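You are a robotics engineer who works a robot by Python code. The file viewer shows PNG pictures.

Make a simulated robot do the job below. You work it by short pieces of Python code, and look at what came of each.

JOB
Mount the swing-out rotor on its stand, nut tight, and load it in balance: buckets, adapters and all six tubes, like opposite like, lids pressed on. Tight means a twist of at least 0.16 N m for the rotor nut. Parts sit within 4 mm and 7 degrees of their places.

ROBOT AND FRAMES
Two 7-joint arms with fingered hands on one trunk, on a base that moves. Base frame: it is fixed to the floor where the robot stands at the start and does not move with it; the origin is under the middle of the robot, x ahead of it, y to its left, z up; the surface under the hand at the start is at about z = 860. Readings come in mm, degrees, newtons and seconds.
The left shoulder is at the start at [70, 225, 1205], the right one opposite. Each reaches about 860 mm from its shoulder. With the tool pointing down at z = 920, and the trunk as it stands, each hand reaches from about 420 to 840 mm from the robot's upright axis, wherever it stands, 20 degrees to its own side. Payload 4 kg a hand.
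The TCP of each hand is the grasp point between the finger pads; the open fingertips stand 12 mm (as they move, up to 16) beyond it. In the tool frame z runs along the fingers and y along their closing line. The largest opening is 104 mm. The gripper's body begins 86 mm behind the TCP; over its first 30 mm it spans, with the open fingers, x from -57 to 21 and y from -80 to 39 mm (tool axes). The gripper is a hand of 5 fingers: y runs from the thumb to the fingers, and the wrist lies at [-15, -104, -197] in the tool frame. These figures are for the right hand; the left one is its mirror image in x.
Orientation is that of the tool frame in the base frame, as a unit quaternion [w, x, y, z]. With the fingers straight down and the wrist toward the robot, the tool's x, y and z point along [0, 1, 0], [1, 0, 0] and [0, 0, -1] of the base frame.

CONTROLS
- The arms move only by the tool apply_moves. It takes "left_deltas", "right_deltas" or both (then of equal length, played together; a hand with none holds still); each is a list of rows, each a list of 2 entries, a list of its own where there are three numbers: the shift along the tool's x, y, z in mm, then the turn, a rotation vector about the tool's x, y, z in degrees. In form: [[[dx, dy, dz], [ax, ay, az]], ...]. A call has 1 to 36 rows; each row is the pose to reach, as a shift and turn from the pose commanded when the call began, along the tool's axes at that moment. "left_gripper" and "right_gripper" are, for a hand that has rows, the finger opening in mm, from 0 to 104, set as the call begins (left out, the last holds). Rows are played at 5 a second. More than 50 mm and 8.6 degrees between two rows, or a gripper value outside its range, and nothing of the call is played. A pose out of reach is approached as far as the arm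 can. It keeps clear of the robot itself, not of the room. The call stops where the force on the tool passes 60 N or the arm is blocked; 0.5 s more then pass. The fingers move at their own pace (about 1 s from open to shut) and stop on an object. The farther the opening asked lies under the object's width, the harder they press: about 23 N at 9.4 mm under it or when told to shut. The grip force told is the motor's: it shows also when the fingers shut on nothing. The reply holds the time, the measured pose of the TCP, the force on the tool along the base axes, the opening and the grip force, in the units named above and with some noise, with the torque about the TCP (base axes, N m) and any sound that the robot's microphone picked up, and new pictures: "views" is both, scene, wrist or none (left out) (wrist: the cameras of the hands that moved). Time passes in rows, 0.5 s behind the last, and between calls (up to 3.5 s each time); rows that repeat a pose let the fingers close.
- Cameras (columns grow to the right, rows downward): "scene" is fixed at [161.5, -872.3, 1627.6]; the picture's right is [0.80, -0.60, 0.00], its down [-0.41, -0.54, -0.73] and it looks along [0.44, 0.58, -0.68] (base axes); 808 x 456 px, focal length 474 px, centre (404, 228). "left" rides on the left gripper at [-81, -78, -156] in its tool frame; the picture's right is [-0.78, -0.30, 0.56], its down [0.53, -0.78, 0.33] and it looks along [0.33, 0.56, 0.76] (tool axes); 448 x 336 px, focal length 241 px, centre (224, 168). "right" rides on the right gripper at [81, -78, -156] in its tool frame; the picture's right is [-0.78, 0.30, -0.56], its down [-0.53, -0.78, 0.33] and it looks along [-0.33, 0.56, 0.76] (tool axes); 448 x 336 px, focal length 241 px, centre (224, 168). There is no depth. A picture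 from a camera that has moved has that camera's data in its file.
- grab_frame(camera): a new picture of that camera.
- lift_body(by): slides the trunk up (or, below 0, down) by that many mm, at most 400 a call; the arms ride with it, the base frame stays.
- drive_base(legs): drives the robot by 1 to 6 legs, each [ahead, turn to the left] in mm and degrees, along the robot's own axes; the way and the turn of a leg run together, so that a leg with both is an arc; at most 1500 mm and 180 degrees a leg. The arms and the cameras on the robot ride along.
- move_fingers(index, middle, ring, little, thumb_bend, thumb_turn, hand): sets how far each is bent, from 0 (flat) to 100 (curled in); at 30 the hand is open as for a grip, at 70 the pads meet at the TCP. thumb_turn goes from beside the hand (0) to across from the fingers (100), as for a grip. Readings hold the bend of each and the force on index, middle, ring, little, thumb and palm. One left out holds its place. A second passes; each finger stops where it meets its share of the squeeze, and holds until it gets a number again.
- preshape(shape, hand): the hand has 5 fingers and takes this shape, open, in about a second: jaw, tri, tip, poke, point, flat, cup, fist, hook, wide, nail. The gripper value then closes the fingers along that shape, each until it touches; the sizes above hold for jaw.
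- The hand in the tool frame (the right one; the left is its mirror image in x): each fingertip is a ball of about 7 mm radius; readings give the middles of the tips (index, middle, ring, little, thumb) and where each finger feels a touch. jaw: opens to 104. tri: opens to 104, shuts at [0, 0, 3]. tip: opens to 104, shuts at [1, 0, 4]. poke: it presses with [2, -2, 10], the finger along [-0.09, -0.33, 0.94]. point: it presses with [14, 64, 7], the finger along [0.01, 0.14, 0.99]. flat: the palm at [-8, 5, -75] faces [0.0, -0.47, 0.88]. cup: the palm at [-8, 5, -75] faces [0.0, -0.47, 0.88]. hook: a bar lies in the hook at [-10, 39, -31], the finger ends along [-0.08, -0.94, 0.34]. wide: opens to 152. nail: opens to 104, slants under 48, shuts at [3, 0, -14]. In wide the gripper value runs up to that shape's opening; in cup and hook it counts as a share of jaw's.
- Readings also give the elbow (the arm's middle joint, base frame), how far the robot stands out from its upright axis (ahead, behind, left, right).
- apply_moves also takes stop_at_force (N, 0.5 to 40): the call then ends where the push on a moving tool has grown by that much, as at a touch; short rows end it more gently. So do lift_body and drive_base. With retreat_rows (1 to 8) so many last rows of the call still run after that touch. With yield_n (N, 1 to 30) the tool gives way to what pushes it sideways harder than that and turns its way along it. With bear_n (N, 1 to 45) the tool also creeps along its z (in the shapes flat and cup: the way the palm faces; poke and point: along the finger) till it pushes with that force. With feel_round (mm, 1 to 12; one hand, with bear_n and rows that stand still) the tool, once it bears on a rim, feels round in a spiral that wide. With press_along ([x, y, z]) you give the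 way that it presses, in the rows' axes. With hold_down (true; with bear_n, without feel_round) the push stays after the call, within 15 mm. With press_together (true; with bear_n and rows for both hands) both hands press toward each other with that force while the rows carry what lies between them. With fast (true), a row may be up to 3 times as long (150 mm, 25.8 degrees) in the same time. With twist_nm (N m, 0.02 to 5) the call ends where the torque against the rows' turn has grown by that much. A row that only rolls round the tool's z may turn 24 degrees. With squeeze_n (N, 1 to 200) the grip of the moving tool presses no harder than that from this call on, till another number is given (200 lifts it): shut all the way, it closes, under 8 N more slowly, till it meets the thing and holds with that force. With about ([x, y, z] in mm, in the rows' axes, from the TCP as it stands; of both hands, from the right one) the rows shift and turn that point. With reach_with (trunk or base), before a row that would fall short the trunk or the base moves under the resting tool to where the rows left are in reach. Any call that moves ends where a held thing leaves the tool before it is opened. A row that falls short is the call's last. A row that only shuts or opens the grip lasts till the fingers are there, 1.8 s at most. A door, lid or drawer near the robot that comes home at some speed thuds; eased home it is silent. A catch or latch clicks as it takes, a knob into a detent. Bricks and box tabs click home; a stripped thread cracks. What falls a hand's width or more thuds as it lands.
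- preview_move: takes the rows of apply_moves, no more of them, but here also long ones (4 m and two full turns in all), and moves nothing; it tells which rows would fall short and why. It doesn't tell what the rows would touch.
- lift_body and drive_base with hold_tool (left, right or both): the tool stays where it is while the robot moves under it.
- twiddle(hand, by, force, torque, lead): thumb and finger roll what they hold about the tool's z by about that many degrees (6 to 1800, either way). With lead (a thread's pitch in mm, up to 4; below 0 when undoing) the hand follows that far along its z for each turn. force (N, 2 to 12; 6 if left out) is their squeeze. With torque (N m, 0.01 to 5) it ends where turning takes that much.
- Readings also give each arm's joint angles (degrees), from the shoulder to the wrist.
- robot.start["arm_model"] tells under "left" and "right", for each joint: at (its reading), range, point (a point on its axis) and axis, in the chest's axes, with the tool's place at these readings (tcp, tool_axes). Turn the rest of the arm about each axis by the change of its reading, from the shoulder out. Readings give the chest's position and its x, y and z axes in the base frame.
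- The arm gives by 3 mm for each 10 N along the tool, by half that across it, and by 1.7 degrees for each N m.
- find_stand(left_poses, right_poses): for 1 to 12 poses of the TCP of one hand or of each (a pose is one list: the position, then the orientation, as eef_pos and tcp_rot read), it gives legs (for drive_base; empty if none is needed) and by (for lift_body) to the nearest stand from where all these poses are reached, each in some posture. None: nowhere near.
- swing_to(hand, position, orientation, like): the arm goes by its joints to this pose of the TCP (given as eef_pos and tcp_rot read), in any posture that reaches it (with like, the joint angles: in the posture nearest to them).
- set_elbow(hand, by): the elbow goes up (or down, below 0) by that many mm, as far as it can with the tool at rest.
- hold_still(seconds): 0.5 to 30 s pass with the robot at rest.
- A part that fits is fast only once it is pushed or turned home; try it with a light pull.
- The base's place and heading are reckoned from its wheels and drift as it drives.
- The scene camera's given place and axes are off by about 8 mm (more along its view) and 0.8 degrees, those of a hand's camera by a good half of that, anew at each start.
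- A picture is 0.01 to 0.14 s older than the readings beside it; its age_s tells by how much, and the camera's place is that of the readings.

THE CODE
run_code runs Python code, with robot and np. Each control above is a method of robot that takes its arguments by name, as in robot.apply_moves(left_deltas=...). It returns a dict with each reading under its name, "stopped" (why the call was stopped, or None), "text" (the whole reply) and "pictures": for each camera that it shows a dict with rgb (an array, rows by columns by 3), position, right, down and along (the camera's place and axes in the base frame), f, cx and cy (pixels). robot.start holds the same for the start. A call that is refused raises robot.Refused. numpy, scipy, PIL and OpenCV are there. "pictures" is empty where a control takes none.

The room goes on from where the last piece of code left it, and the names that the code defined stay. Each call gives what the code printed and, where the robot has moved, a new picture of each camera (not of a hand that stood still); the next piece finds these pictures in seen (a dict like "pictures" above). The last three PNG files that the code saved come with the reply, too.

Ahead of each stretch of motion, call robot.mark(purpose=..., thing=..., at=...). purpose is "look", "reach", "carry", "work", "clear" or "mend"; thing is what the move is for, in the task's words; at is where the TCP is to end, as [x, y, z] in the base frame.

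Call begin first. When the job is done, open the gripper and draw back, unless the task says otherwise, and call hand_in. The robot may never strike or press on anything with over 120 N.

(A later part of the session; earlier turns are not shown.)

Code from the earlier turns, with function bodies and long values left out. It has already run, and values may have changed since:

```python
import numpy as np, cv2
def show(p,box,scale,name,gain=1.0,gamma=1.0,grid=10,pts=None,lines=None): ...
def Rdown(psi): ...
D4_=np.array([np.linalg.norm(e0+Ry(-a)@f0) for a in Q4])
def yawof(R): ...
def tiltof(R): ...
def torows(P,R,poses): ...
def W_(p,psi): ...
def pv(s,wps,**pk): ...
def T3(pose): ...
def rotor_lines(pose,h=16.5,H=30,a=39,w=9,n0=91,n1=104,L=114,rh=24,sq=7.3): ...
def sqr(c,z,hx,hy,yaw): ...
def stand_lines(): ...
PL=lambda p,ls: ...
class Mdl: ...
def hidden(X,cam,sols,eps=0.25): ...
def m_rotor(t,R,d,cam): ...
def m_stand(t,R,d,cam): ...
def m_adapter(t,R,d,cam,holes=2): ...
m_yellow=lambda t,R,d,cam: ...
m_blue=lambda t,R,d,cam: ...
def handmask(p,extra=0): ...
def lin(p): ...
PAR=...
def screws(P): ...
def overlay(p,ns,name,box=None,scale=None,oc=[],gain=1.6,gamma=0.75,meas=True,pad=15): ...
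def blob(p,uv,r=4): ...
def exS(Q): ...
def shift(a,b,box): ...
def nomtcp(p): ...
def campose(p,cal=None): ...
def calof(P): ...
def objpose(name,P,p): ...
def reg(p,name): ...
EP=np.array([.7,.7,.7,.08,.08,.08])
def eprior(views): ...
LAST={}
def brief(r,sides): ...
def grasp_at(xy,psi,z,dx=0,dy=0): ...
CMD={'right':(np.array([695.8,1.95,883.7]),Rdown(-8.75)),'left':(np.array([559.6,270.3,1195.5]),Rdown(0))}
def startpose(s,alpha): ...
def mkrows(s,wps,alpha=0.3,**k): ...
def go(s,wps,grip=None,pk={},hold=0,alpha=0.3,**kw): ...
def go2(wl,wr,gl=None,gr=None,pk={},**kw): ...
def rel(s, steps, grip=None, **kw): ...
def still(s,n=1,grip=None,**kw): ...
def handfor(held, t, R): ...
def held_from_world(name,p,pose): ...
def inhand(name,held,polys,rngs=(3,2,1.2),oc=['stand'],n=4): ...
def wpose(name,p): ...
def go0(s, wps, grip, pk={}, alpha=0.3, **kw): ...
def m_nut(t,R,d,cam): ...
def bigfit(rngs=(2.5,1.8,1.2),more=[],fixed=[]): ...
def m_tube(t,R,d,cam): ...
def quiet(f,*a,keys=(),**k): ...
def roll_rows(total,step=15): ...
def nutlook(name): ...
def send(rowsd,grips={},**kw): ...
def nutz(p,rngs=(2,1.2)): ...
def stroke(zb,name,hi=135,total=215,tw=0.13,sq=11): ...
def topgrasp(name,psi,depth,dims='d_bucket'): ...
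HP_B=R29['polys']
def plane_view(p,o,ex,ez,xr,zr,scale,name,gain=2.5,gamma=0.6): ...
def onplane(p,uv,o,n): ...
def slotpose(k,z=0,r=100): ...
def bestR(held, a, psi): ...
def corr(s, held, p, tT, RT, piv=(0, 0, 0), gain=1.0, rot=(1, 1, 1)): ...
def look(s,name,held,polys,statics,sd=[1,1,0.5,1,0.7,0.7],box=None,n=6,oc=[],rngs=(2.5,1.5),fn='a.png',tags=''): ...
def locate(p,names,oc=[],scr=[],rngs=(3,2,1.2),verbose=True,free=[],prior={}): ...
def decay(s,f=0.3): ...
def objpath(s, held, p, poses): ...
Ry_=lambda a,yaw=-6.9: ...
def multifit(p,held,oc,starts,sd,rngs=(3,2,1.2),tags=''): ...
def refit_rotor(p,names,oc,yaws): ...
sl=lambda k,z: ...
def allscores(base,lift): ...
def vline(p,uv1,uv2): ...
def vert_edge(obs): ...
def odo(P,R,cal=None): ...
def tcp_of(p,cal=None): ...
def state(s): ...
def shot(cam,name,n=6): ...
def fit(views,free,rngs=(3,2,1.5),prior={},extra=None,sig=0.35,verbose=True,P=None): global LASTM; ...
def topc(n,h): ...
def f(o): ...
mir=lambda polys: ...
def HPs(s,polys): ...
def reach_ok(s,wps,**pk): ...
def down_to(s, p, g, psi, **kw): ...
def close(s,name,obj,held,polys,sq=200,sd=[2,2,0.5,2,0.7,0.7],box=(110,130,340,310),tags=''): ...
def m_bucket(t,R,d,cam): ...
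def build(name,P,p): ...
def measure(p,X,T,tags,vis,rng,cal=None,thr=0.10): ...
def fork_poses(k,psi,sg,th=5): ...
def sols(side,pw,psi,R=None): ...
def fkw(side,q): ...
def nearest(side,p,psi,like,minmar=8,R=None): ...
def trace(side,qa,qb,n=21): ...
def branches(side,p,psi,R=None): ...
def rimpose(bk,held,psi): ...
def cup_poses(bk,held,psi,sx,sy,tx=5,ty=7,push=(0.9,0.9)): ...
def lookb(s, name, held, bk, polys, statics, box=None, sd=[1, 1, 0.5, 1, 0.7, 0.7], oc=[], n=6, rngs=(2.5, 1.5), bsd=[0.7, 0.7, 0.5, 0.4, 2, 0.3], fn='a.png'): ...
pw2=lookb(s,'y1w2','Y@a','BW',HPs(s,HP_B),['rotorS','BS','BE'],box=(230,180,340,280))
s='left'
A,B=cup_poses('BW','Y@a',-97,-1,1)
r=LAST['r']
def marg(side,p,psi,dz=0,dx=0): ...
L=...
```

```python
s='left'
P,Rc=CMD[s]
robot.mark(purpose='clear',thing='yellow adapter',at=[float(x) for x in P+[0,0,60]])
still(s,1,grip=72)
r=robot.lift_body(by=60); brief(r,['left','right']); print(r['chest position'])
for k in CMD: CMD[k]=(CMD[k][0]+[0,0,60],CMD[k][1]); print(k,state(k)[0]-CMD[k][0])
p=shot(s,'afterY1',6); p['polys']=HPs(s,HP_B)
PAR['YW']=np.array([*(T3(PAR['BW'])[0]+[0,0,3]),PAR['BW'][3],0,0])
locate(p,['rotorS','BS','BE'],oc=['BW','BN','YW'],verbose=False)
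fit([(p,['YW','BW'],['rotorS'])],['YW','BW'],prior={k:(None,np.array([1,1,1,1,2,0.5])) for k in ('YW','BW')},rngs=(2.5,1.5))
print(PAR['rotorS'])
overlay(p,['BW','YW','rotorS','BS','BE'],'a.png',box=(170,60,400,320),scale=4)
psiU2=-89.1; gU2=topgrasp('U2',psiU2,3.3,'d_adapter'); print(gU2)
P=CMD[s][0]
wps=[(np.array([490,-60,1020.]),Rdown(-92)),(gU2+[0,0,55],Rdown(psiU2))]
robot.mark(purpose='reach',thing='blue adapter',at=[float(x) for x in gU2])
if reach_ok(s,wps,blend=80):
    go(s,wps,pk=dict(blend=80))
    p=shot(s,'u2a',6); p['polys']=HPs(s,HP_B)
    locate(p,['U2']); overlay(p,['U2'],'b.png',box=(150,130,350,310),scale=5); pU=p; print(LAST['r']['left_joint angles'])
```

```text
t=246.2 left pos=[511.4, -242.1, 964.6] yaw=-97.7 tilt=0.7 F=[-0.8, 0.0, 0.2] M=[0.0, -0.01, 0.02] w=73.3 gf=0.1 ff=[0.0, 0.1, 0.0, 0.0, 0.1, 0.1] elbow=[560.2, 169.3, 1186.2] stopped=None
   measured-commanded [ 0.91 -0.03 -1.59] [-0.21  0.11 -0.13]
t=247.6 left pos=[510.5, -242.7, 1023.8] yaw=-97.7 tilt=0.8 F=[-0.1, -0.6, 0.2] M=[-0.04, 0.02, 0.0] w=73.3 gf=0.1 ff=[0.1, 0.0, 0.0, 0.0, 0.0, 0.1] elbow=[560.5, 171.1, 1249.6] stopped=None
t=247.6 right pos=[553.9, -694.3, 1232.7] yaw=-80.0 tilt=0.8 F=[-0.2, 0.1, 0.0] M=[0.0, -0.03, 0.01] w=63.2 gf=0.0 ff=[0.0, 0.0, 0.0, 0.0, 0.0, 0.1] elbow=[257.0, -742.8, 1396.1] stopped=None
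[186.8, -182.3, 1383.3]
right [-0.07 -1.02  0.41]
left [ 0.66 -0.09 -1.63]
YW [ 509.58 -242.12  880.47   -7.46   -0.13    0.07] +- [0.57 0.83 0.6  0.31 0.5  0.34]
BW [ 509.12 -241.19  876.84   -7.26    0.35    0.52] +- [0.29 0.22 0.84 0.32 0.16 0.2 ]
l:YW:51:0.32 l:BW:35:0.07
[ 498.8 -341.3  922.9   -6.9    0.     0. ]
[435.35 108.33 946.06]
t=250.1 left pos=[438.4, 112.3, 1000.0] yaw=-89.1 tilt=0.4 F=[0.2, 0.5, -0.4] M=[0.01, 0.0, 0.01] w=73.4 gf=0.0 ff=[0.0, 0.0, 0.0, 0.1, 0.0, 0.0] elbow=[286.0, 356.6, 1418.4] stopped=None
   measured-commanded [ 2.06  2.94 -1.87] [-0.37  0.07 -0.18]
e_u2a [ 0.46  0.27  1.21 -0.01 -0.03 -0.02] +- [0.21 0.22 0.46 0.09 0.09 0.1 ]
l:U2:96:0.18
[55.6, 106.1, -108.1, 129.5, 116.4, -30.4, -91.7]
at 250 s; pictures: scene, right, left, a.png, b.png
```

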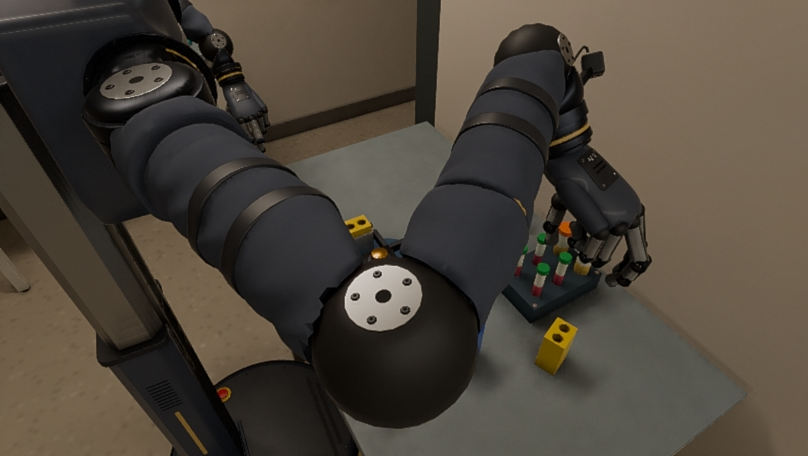

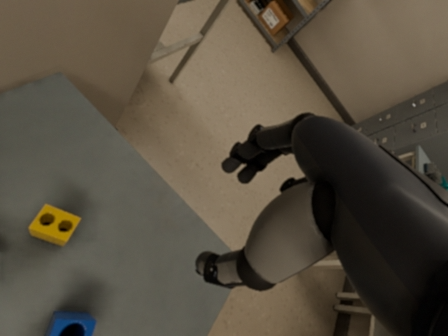

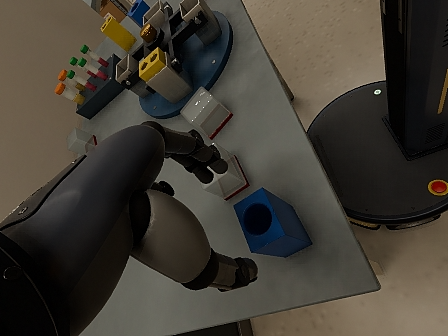

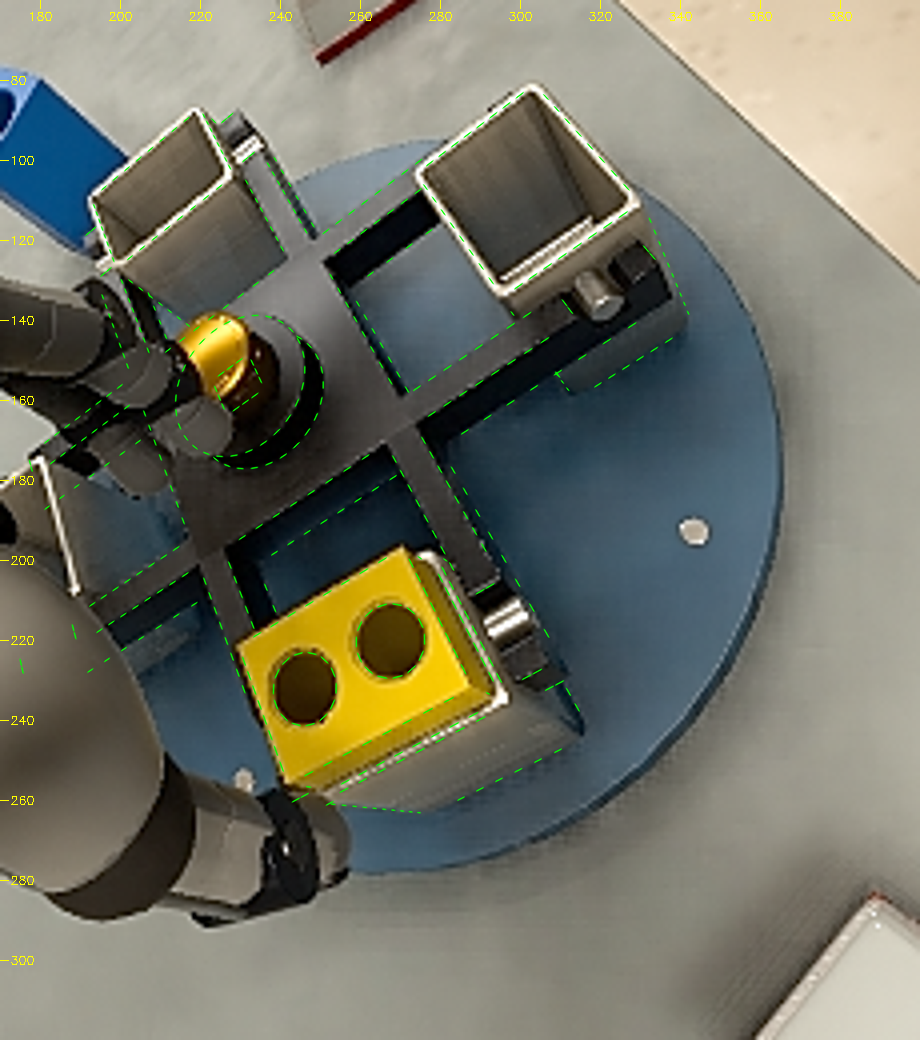

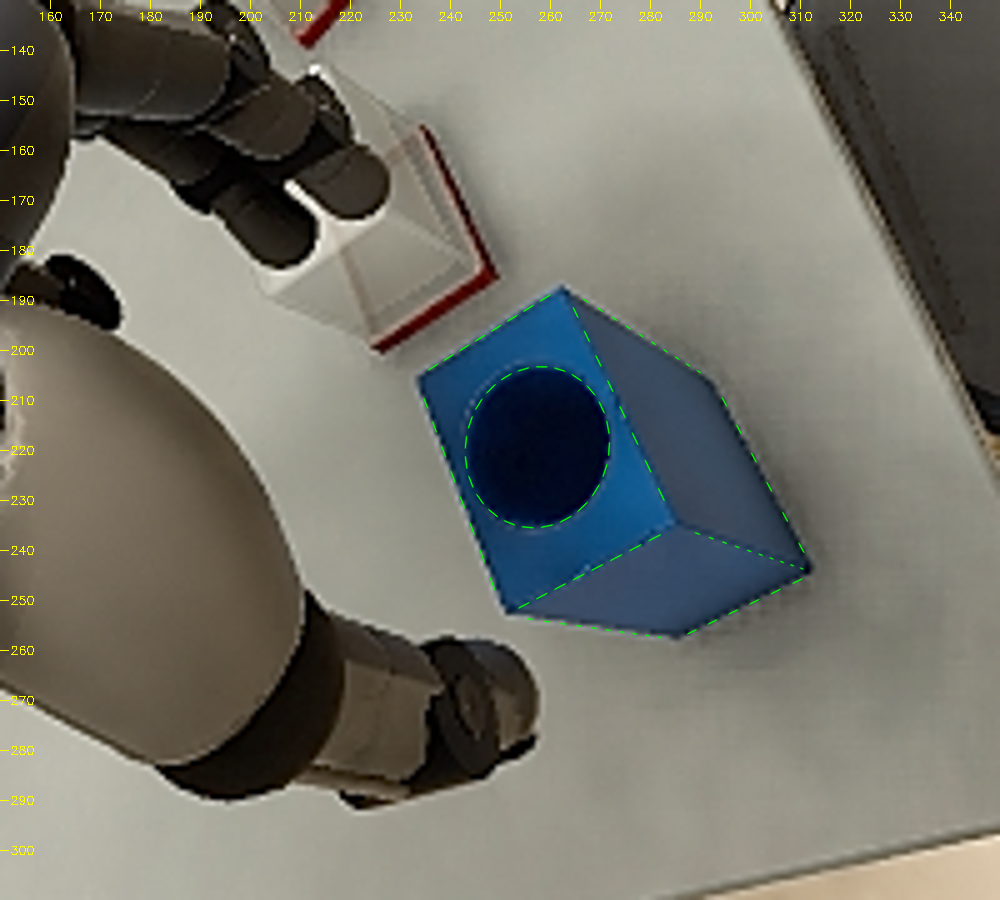

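```python
s='left'
r=down_to(s,pU,gU2+[0,0,0.5],psiU2,stop_at_force=6)
if r['stopped'] is None:
    pc=close(s,'u2c','U2','U@a',HP_B)
```

```text
t=252.8 left pos=[435.9, 107.3, 945.8] yaw=-89.1 tilt=0.3 F=[0.0, 0.2, 0.3] M=[-0.02, 0.0, 0.01] w=73.4 gf=0.0 ff=[0.0, 0.0, 0.0, 0.0, 0.1, 0.1] elbow=[328.0, 354.7, 1390.0] stopped=None
   measured-commanded [ 0.96  0.6  -0.76] [-0.29  0.01 -0.05]
t=254.5 left pos=[436.1, 107.4, 945.9] yaw=-89.1 tilt=0.3 F=[0.9, -0.5, 0.6] M=[0.01, 0.01, 0.01] w=43.3 gf=23.2 ff=[11.5, 11.3, 0.0, 0.1, 22.8, 0.0] elbow=[330.0, 355.7, 1390.1] stopped=None
   measured-commanded [ 1.14  0.67 -0.68] [-0.29 -0.02 -0.04]
[[-8.3, 25.3, 4.2], [8.8, 24.0, 4.0], None, None, [-0.4, -27.2, 2.8]] [[-7.7, 28.7, 4.3], [9.3, 29.0, 4.3], [24.6, -7.6, -58.7], [36.0, -8.2, -65.1], [-0.1, -31.8, 2.5]]
[ -2.     0.63 -84.36   0.01  -0.01   0.29]
U@a [ -1.71  -0.74 -84.39   0.54  -0.29   0.34] +- [0.15 0.15 0.31 0.18 0.11 0.11]
l:U@a:75:0.16
at 255 s; pictures: scene, left, a.png
```

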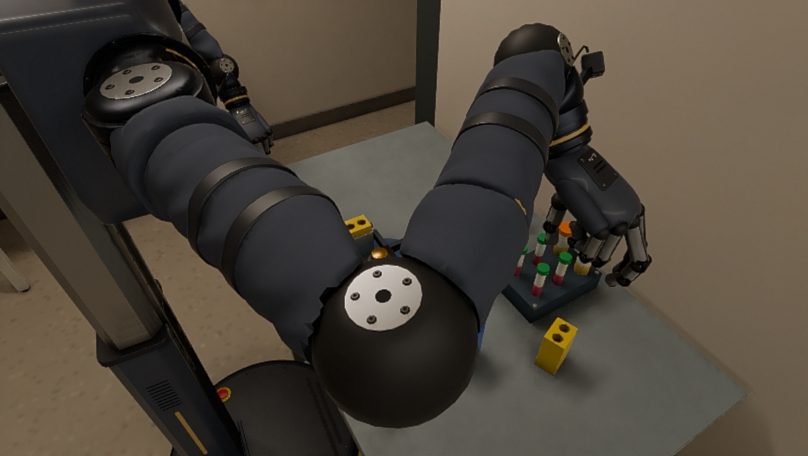

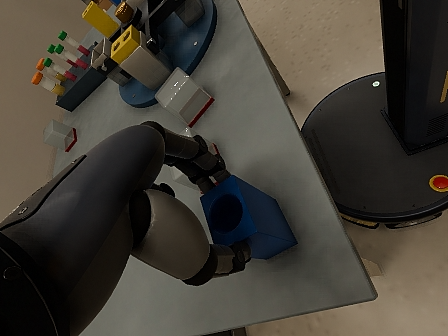

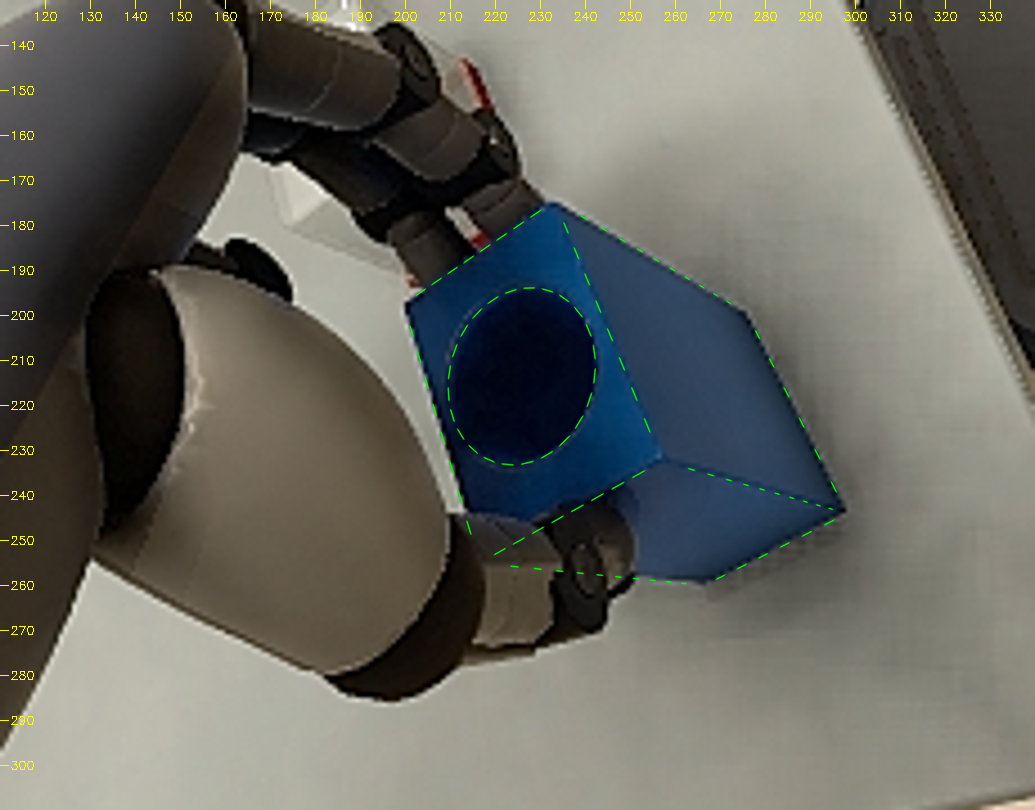

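```python
s='left'
PAR['BS'][:2]=slotpose('S')[0][:2]; PAR['BS'][3]=90+PAR['rotorS'][3]
A,B=cup_poses('BS','U@a',-97,-1,1)
hv=handfor('U@a',A[0][0]+[0,0,6],A[0][1]); print(hv[0])
P,Rc=CMD[s]
wps=[(P+[0,0,75],Rc),(np.array([470,-100,1050.]),Rdown(-93)),(hv[0]+[8,40,8],hv[1]),hv]
robot.mark(purpose='carry',thing='blue adapter',at=[float(x) for x in handfor('U@a',*B[-1])[0]])
if reach_ok(s,wps) and reach_ok(s,wps+[handfor('U@a',*B[-1])]):
    go(s,wps)
    pw=lookb(s,'u2s','U@a','BS',HPs(s,HP_B),['rotorS','BE'],oc=['BW','YW','BN'],box=(170,130,370,320))
```

```text
[ 409.42 -326.21 1049.58]
t=258.0 left pos=[412.2, -324.8, 1045.8] yaw=-97.2 tilt=8.6 F=[-0.5, -0.8, -0.9] M=[0.0, -0.02, -0.01] w=40.9 gf=23.5 ff=[11.2, 11.3, 0.0, 0.0, 22.5, 0.0] elbow=[563.1, 86.2, 1194.3] stopped=None
   measured-commanded [ 0.61  0.59 -3.53] [ 0.19  0.19 -0.04]
U@a [ -1.63   0.02 -84.72   1.53   0.37  -0.02] +- [0.14 0.15 0.3  0.2  0.11 0.11]
BS [ 400.56 -330.16  877.92   82.94   -0.56   -0.31] +- [0.19 0.37 0.48 0.26 0.18 0.25]
l:U@a:76:0.14 l:BS:35:0.30
   e [-0.24 -0.06 -0.35  0.01  0.01 -0.01] rotor -6.61 
   held from rim centre (own axes) [ 0.3  -1.05  8.97] turn [-6.63 -5.05  1.18]
at 258 s; pictures: scene, left, a.png
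```

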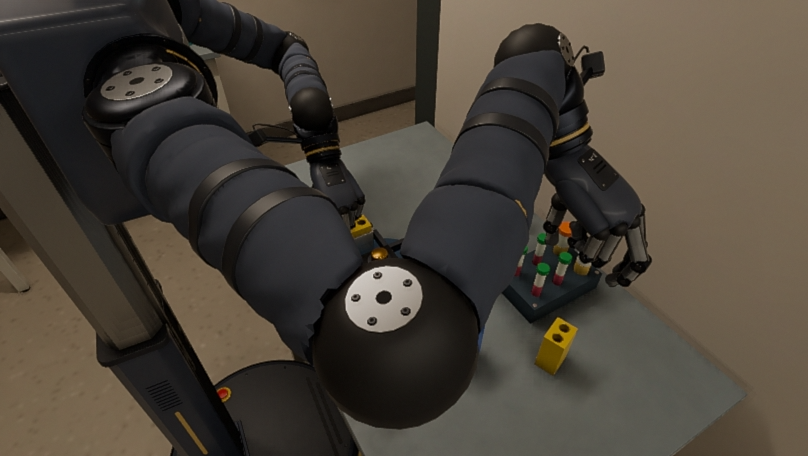

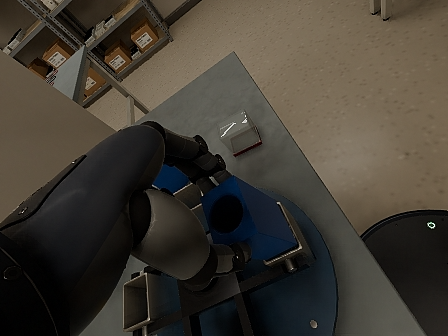

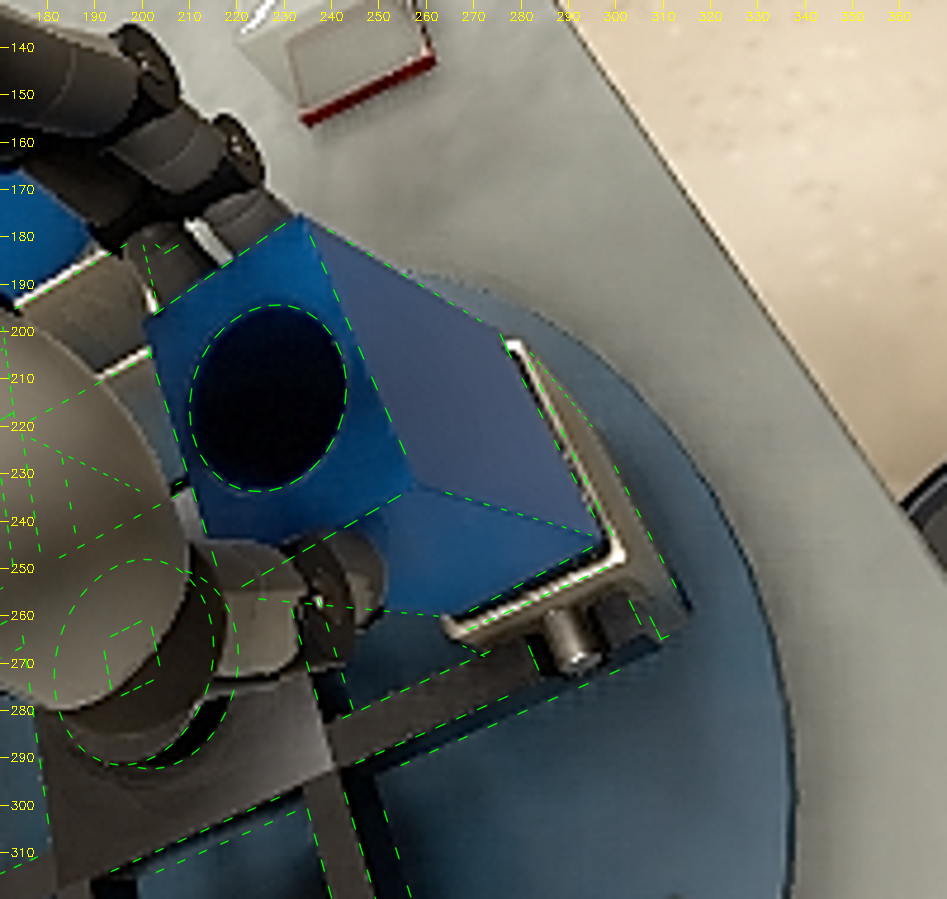

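```python
p=pw
fit([(p,['rotorS','BE'],['U@a','BS','BW','YW','BN'])],[p['drift'],('rotorS',[3])],prior={p['drift']:(np.zeros(6),EP*2.5),'rotorS':(None,np.array([1,1,1,0.7,1,1]))},rngs=(4,3,2,1.2),sig=0.5)
fit([(p,['U@a','BS'],['rotorS'])],['U@a','BS'],prior={'U@a':(None,np.array([1,1,0.5,1,0.7,0.7])),'BS':(np.array([*slotpose('S')[0][:2],877.6,90+PAR['rotorS'][3],0,0]),np.array([1,1,0.5,0.5,2,0.3]))},rngs=(2.5,2,1.2))
overlay(p,['U@a','BS','rotorS','BE'],'a.png',box=(230,185,330,285),scale=9)
show(p,(230,185,330,285),9,'b.png',gain=2.0,gamma=0.7)
overlay(p,['U@a','BS','rotorS','BE','BN'],'c.png',box=(110,150,350,336),scale=4.5)
print(wpose('U@a',p),slotpose('S'))
```

```text
e_u2s [-0.2  -0.16 -0.57  0.05 -0.01 -0.02] +- [0.31 0.45 0.67 0.17 0.16 0.19]
rotorS [ 498.8  -341.3   922.9    -6.61    0.      0.  ] +- [0.2]
l:rotorS:110:0.13 l:BE:1:0.63
U@a [ -1.66   0.02 -84.71   1.59   0.38   0.  ] +- [0.14 0.15 0.3  0.2  0.11 0.11]
BS [ 400.59 -331.05  877.75   83.04   -0.66    0.23] +- [0.19 0.38 0.49 0.27 0.18 0.25]
l:U@a:76:0.16 l:BS:36:0.27
(array([ 398.78, -330.65,  961.13]), array([-96.1 ,  -6.65,  -4.93])) (array([ 399.46, -329.79,    0.  ]), np.float64(173.38922290330697))
at 258 s; pictures: a.png, b.png, c.png
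```

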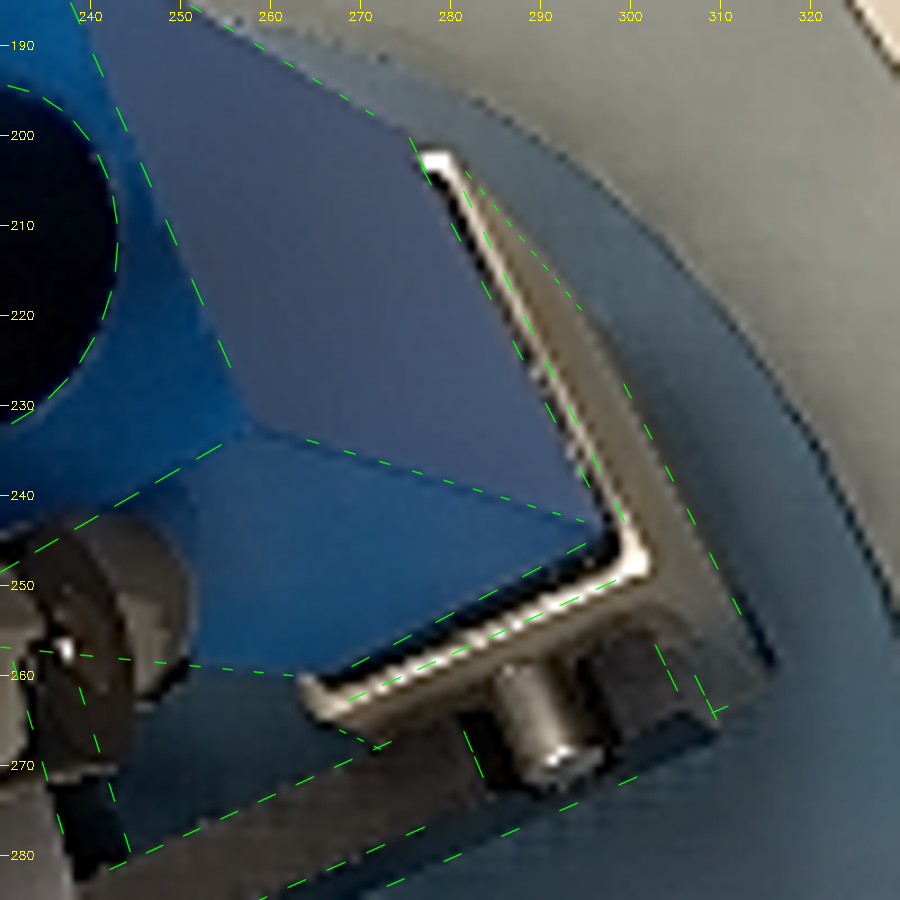

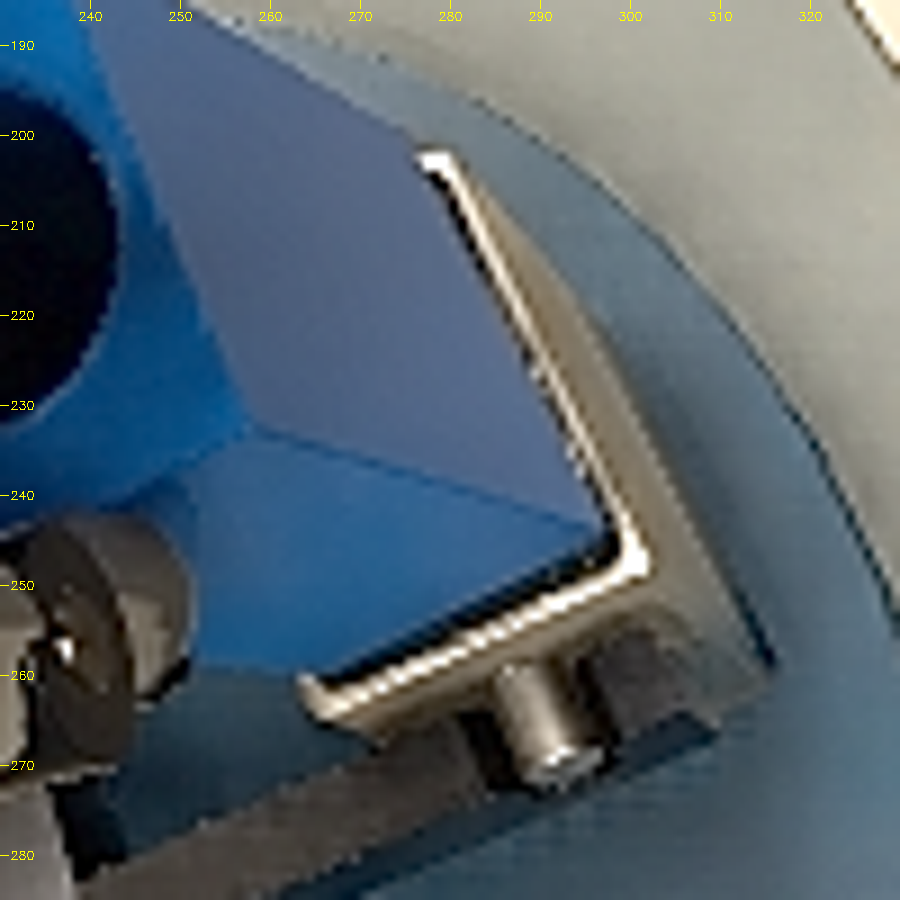

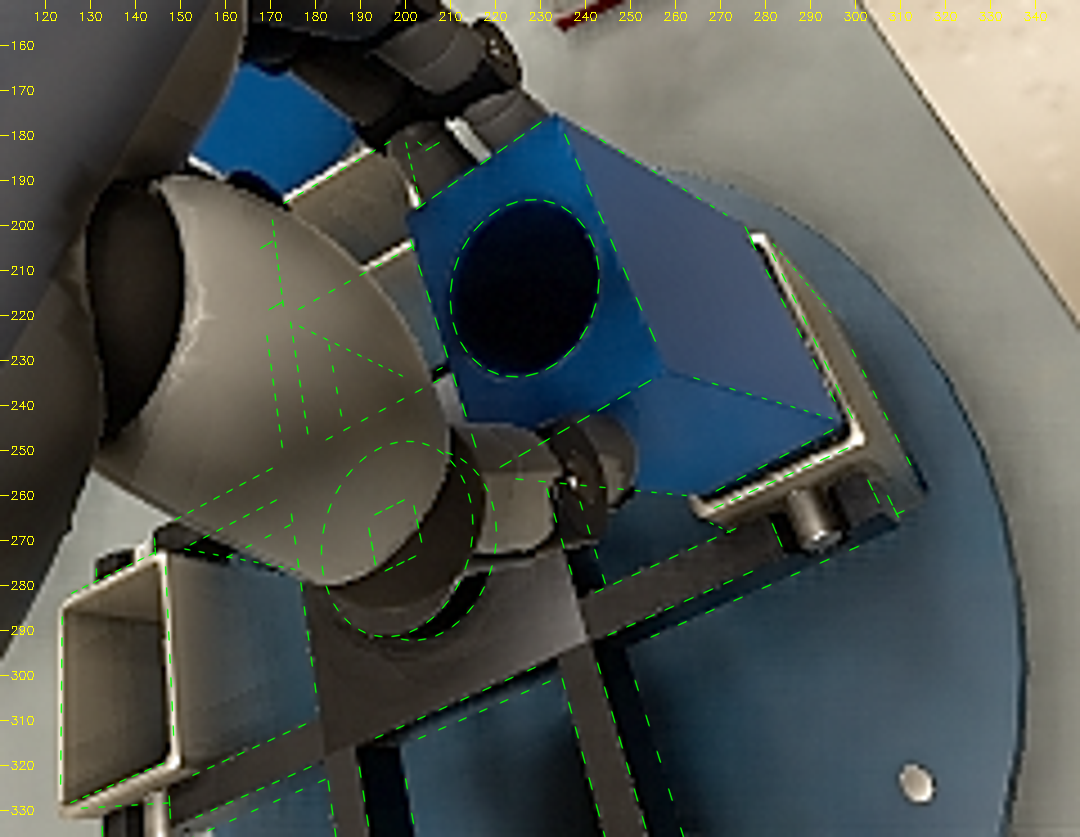

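```python
s='left'
A,B=cup_poses('BS','U@a',-97,-1,1)
go(s,objpath(s,'U@a',pw,A[1:]),pk=dict(v=4,w=2,blend=2),alpha=0,stop_at_force=3)
pw2=lookb(s,'u2s2','U@a','BS',HPs(s,HP_B),['rotorS','BN'],oc=['BW','YW','BE'],box=(230,185,330,285),bsd=[0.4,0.4,0.3,0.3,1,0.2])
```

```text
t=259.1 left pos=[412.4, -326.6, 1040.2] yaw=-98.2 tilt=8.9 F=[-0.1, -0.3, 0.4] M=[0.04, -0.02, 0.02] w=40.9 gf=23.3 ff=[11.2, 11.5, 0.0, 0.1, 22.5, 0.0] elbow=[560.0, 84.7, 1192.4] stopped=None
   measured-commanded [ 1.44  0.41 -1.07] [-0.18 -0.01 -0.09]
U@a [ -1.47   0.32 -84.96   1.4    0.55  -0.03] +- [0.15 0.16 0.31 0.2  0.12 0.11]
BS [ 400.46 -330.78  877.72   82.77   -0.67    0.32] +- [0.16 0.23 0.29 0.22 0.16 0.16]
l:U@a:74:0.17 l:BS:36:0.20
   e [-0.92  1.18  0.45  0.05 -0.08 -0.28] rotor -6.91 
   held from rim centre (own axes) [ 1.35 -0.66  5.11] turn [-6.51 -5.37 -0.26]
at 259 s; pictures: scene, left, a.png
```

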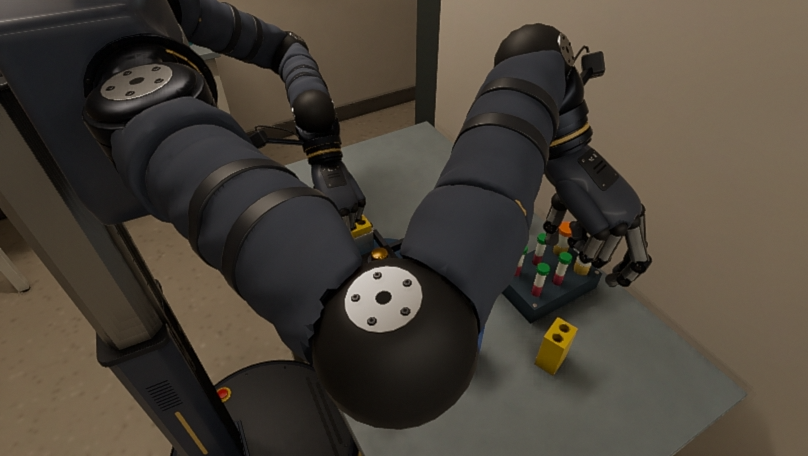

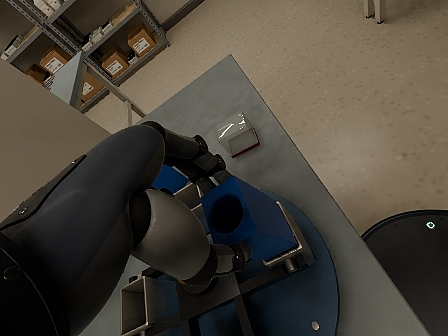

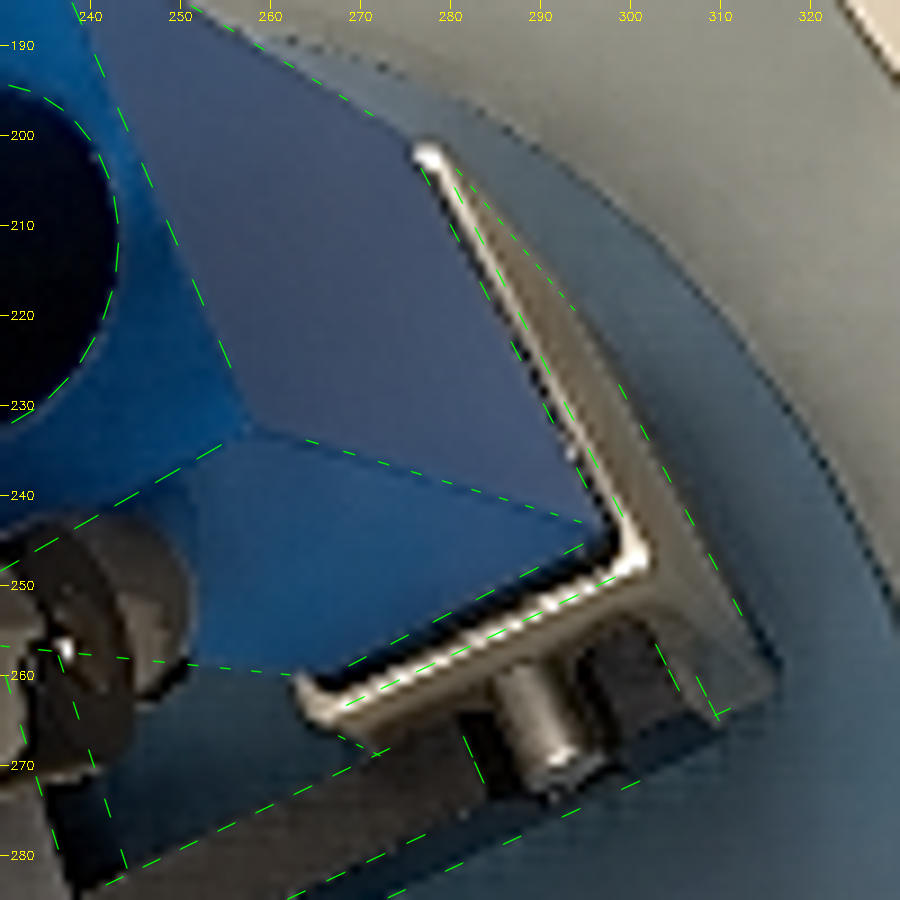

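```python
s='left'
A,B=cup_poses('BS','U@a',-97,-1,1)
B[-1]=(B[-1][0]+[0,0,3.3],B[-1][1])
r=go(s,objpath(s,'U@a',pw2,A[1:]+B),pk=dict(v=4.5,w=1.5,blend=0.6),alpha=0,stop_at_force=4)
pw3=lookb(s,'u2s3','U@a','BS',HPs(s,HP_B),['rotorS','BE'],oc=['BW','YW','BN'],box=(170,130,350,300))
```

```text
t=263.7 left pos=[400.9, -330.7, 966.0] yaw=-97.9 tilt=0.8 F=[0.4, -1.0, -0.4] M=[-0.02, 0.0, 0.04] w=40.8 gf=23.1 ff=[11.6, 11.9, 0.1, 0.0, 23.0, 0.0] elbow=[537.2, 61.0, 1162.9] stopped=None
   measured-commanded [-0.59  1.01 -0.96] [-0.27  0.17  0.28]
U@a [ -1.62   1.38 -83.83   0.41   1.29  -0.34] +- [0.64 0.6  0.36 0.38 0.36 0.38]
BS [ 399.8  -330.15  877.61   83.01   -0.51    0.18] +- [0.16 0.21 0.46 0.25 0.14 0.16]
l:U@a:43:0.28 l:BS:29:0.07
   e [ 0.26 -0.06  0.05 -0.01 -0.01 -0.01] rotor -6.55 
   held from rim centre (own axes) [  1.25   0.48 -69.77] turn [ 0.51 -0.51 -0.59]
at 264 s; pictures: scene, left, a.png
```

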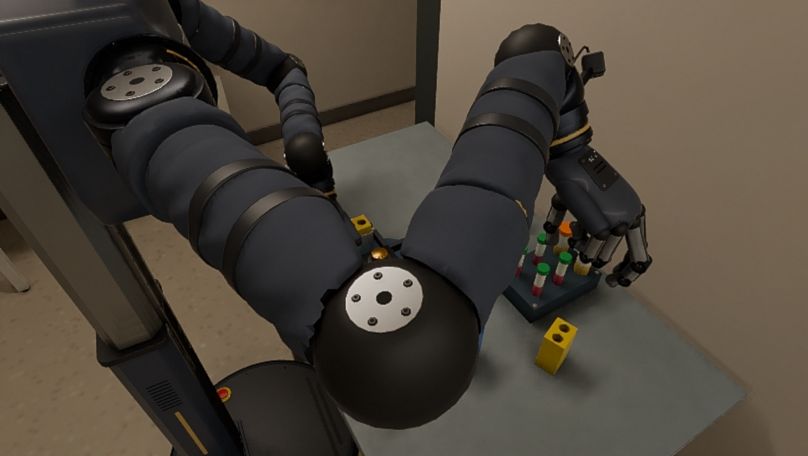

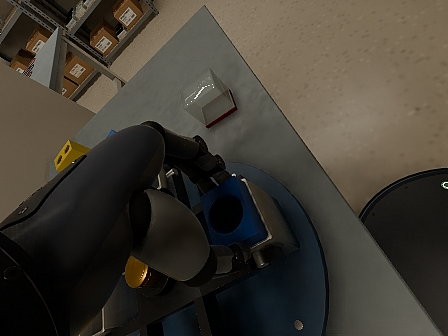

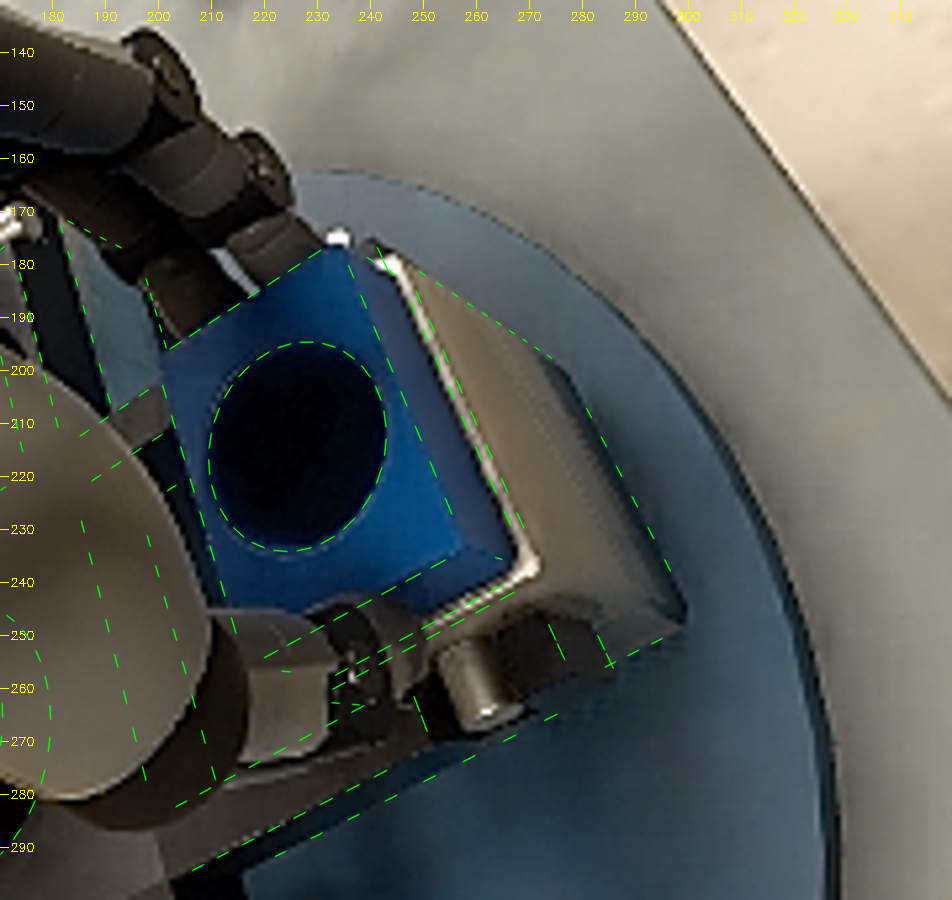

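```python
s='left'
P,Rc=CMD[s]
PAR['US']=np.array([*(T3(PAR['BS'])[0][:2]),880.5,PAR['BS'][3],0,0])
psiU1=-66.65; gU1=topgrasp('U1',psiU1,3.0,'d_adapter')
robot.mark(purpose='clear',thing='blue adapter',at=[483,-2,1000])
go0(s,[(P+[0,0,50],Rdown(-97))],74,alpha=0)
p=shot(s,'afterU2',6); p['polys']=HPs(s,HP_B)
locate(p,['rotorS','BE','BN'],oc=['BW','YW','BS','US'],verbose=False)
fit([(p,['US','BS'],['rotorS'])],['US','BS'],prior={k:(None,np.array([1,1,1,1,2,0.5])) for k in ('US','BS')},rngs=(2.5,1.5)); print(PAR['rotorS'])
overlay(p,['BS','US','rotorS','BE'],'a.png',box=(170,120,370,320),scale=4)
wl=[(np.array([450,-150,1030.]),Rdown(-92)),(np.array([483,-2,1000.]),Rdown(-87.3))]
wr=[(gU1+[5,-25,130],Rdown(-70)),(gU1+[0,0,55],Rdown(psiU1))]
robot.mark(purpose='reach',thing='blue adapter',at=[float(x) for x in gU1])
if reach_ok('left',wl) and reach_ok('right',wr):
    go2(wl,wr,gr=58)
    s='right'; p=shot(s,'u1a',6); p['polys']=HPs(s,HP_B)
    locate(p,['U1']); overlay(p,['U1'],'b.png',box=(100,130,300,310),scale=5); pU=p; print(LAST['r']['right_joint angles'])
```

```text
t=265.9 left pos=[402.0, -331.3, 1014.4] yaw=-97.1 tilt=0.1 F=[0.0, 0.1, 0.0] M=[0.01, -0.01, 0.01] w=74.6 gf=0.0 ff=[0.0, 0.1, 0.0, 0.0, 0.0, 0.0] elbow=[553.0, 54.8, 1179.7] stopped=None
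   measured-commanded [ 0.09  1.95 -2.24] [ 0.03  0.02 -0.12]
US [ 400.07 -330.17  879.82   82.54   -0.26   -0.03] +- [0.74 0.6  0.52 0.35 0.45 0.33]
BS [ 399.1  -329.14  876.8    82.6     0.38   -0.18] +- [0.19 0.29 0.79 0.33 0.16 0.19]
l:US:53:0.25 l:BS:37:0.10
[ 498.8  -341.3   922.9    -7.14    0.      0.  ]
t=268.6 left pos=[487.3, -0.3, 1003.3] yaw=-87.3 tilt=0.5 F=[0.3, 0.4, -0.2] M=[0.01, 0.01, 0.0] w=74.7 gf=0.2 ff=[0.0, 0.1, 0.1, 0.0, 0.1, 0.0] elbow=[379.6, 343.1, 1357.5] stopped=None
t=268.6 right pos=[537.5, -559.2, 1001.3] yaw=-66.7 tilt=0.2 F=[-1.2, 0.2, 0.4] M=[0.0, 0.02, 0.05] w=56.9 gf=0.0 ff=[0.0, 0.1, 0.0, 0.0, 0.2, 0.1] elbow=[336.3, -715.6, 1312.9] stopped=None
   measured-commanded [2.31 1.25 1.65] [-0.02  0.41 -0.07]
   measured-commanded [1.51 0.99 0.47] [-0.33 -0.03 -0.08]
e_u1a [-0.37  0.53  1.31 -0.01  0.01 -0.05] +- [0.16 0.27 0.48 0.09 0.08 0.1 ]
r:U1:87:0.20
[69.0, 60.1, -105.2, 126.0, 32.4, -95.4, 133.1]
at 269 s; pictures: scene, right, left, a.png, b.png
```

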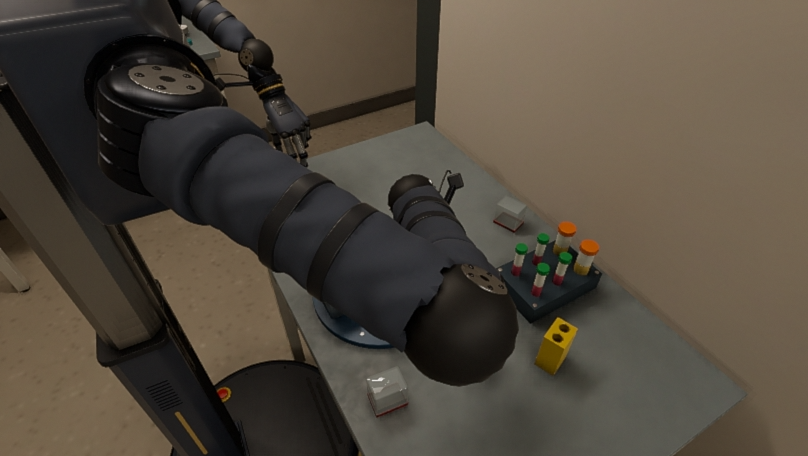

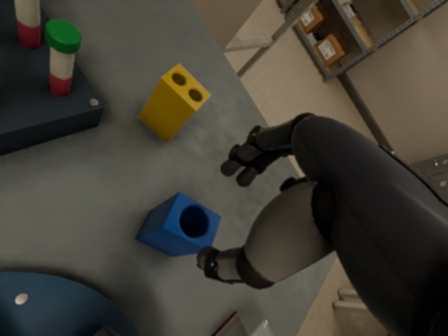

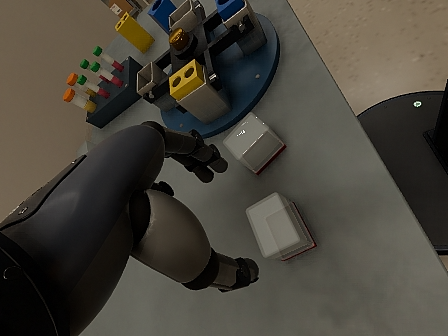

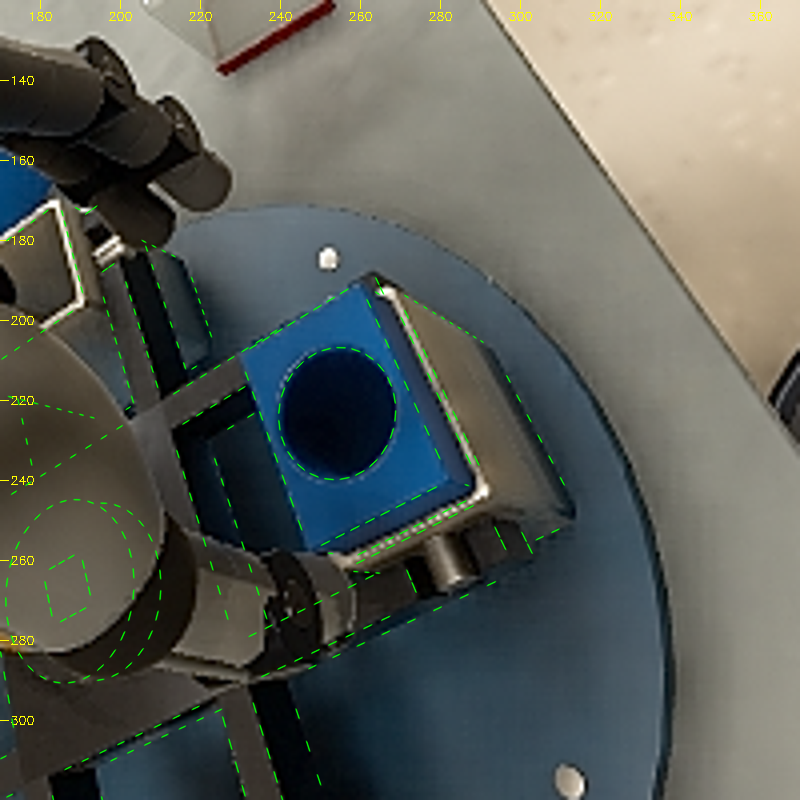

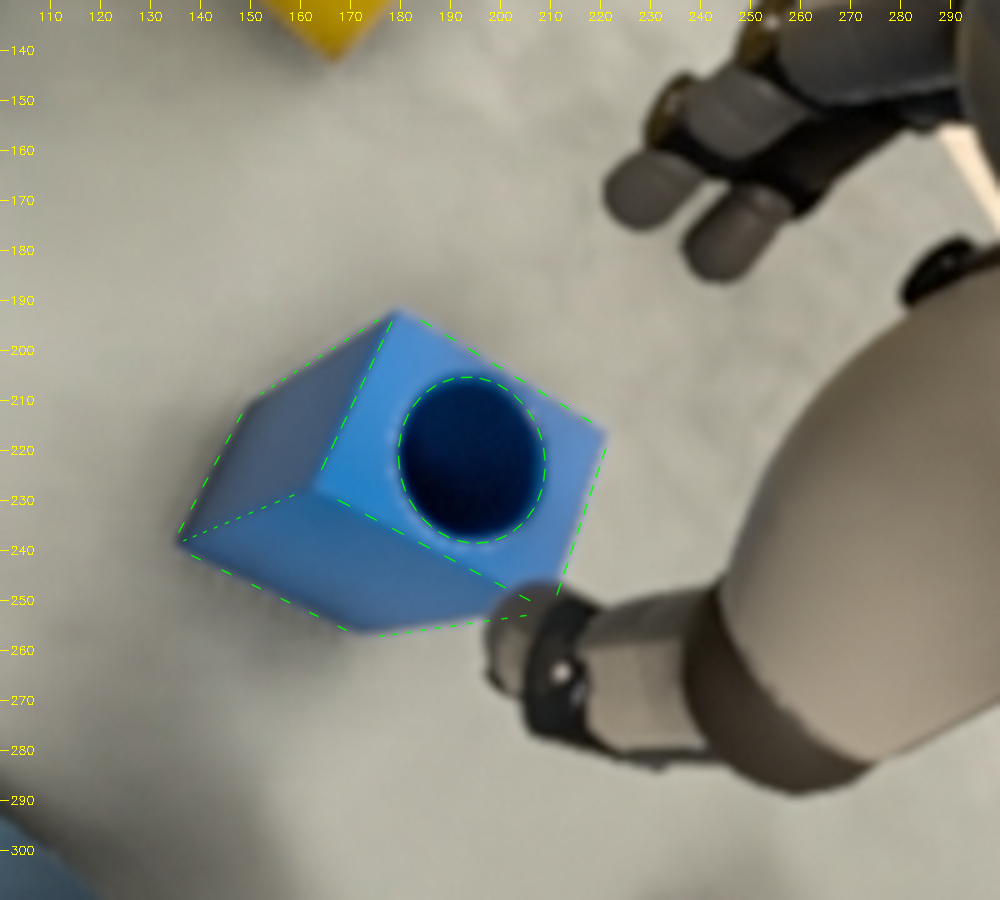

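```python
s='right'
r=down_to(s,pU,gU1,psiU1,stop_at_force=6)
if r['stopped'] is None:
    pc=close(s,'u1c','U1','U@b',HP_B)
```

```text
t=271.3 right pos=[536.6, -561.3, 947.1] yaw=-66.7 tilt=0.2 F=[0.1, 0.2, -0.7] M=[-0.01, 0.01, 0.0] w=56.9 gf=0.2 ff=[0.0, 0.0, 0.1, 0.0, 0.0, 0.0] elbow=[342.3, -709.5, 1288.6] stopped=None
   measured-commanded [ 1.85 -0.07  1.41] [-0.2  -0.18 -0.1 ]
t=273.0 right pos=[536.6, -561.4, 946.7] yaw=-66.7 tilt=0.2 F=[0.4, -1.0, -0.3] M=[0.0, -0.02, 0.02] w=31.7 gf=22.8 ff=[9.9, 10.2, 0.0, 0.0, 20.0, 0.0] elbow=[342.3, -709.5, 1288.6] stopped=None
   measured-commanded [ 1.85 -0.17  0.97] [-0.21 -0.17 -0.12]
[[8.9, 16.8, 3.8], [-7.8, 16.8, 2.6], None, None, [0.5, -19.2, 2.9]] [[8.5, 21.6, 3.7], [-7.4, 21.4, 3.4], [-25.2, -6.7, -59.4], [-36.0, -9.0, -64.5], [0.3, -25.2, 3.0]]
[ -1.92  -0.59 -84.11  90.13   0.26   0.07]
U@b [ -1.17   0.89 -83.53  90.61  -0.31  -0.26] +- [0.17 0.14 0.38 0.22 0.11 0.11]
r:U@b:61:0.12
at 273 s; pictures: scene, right, a.png
```

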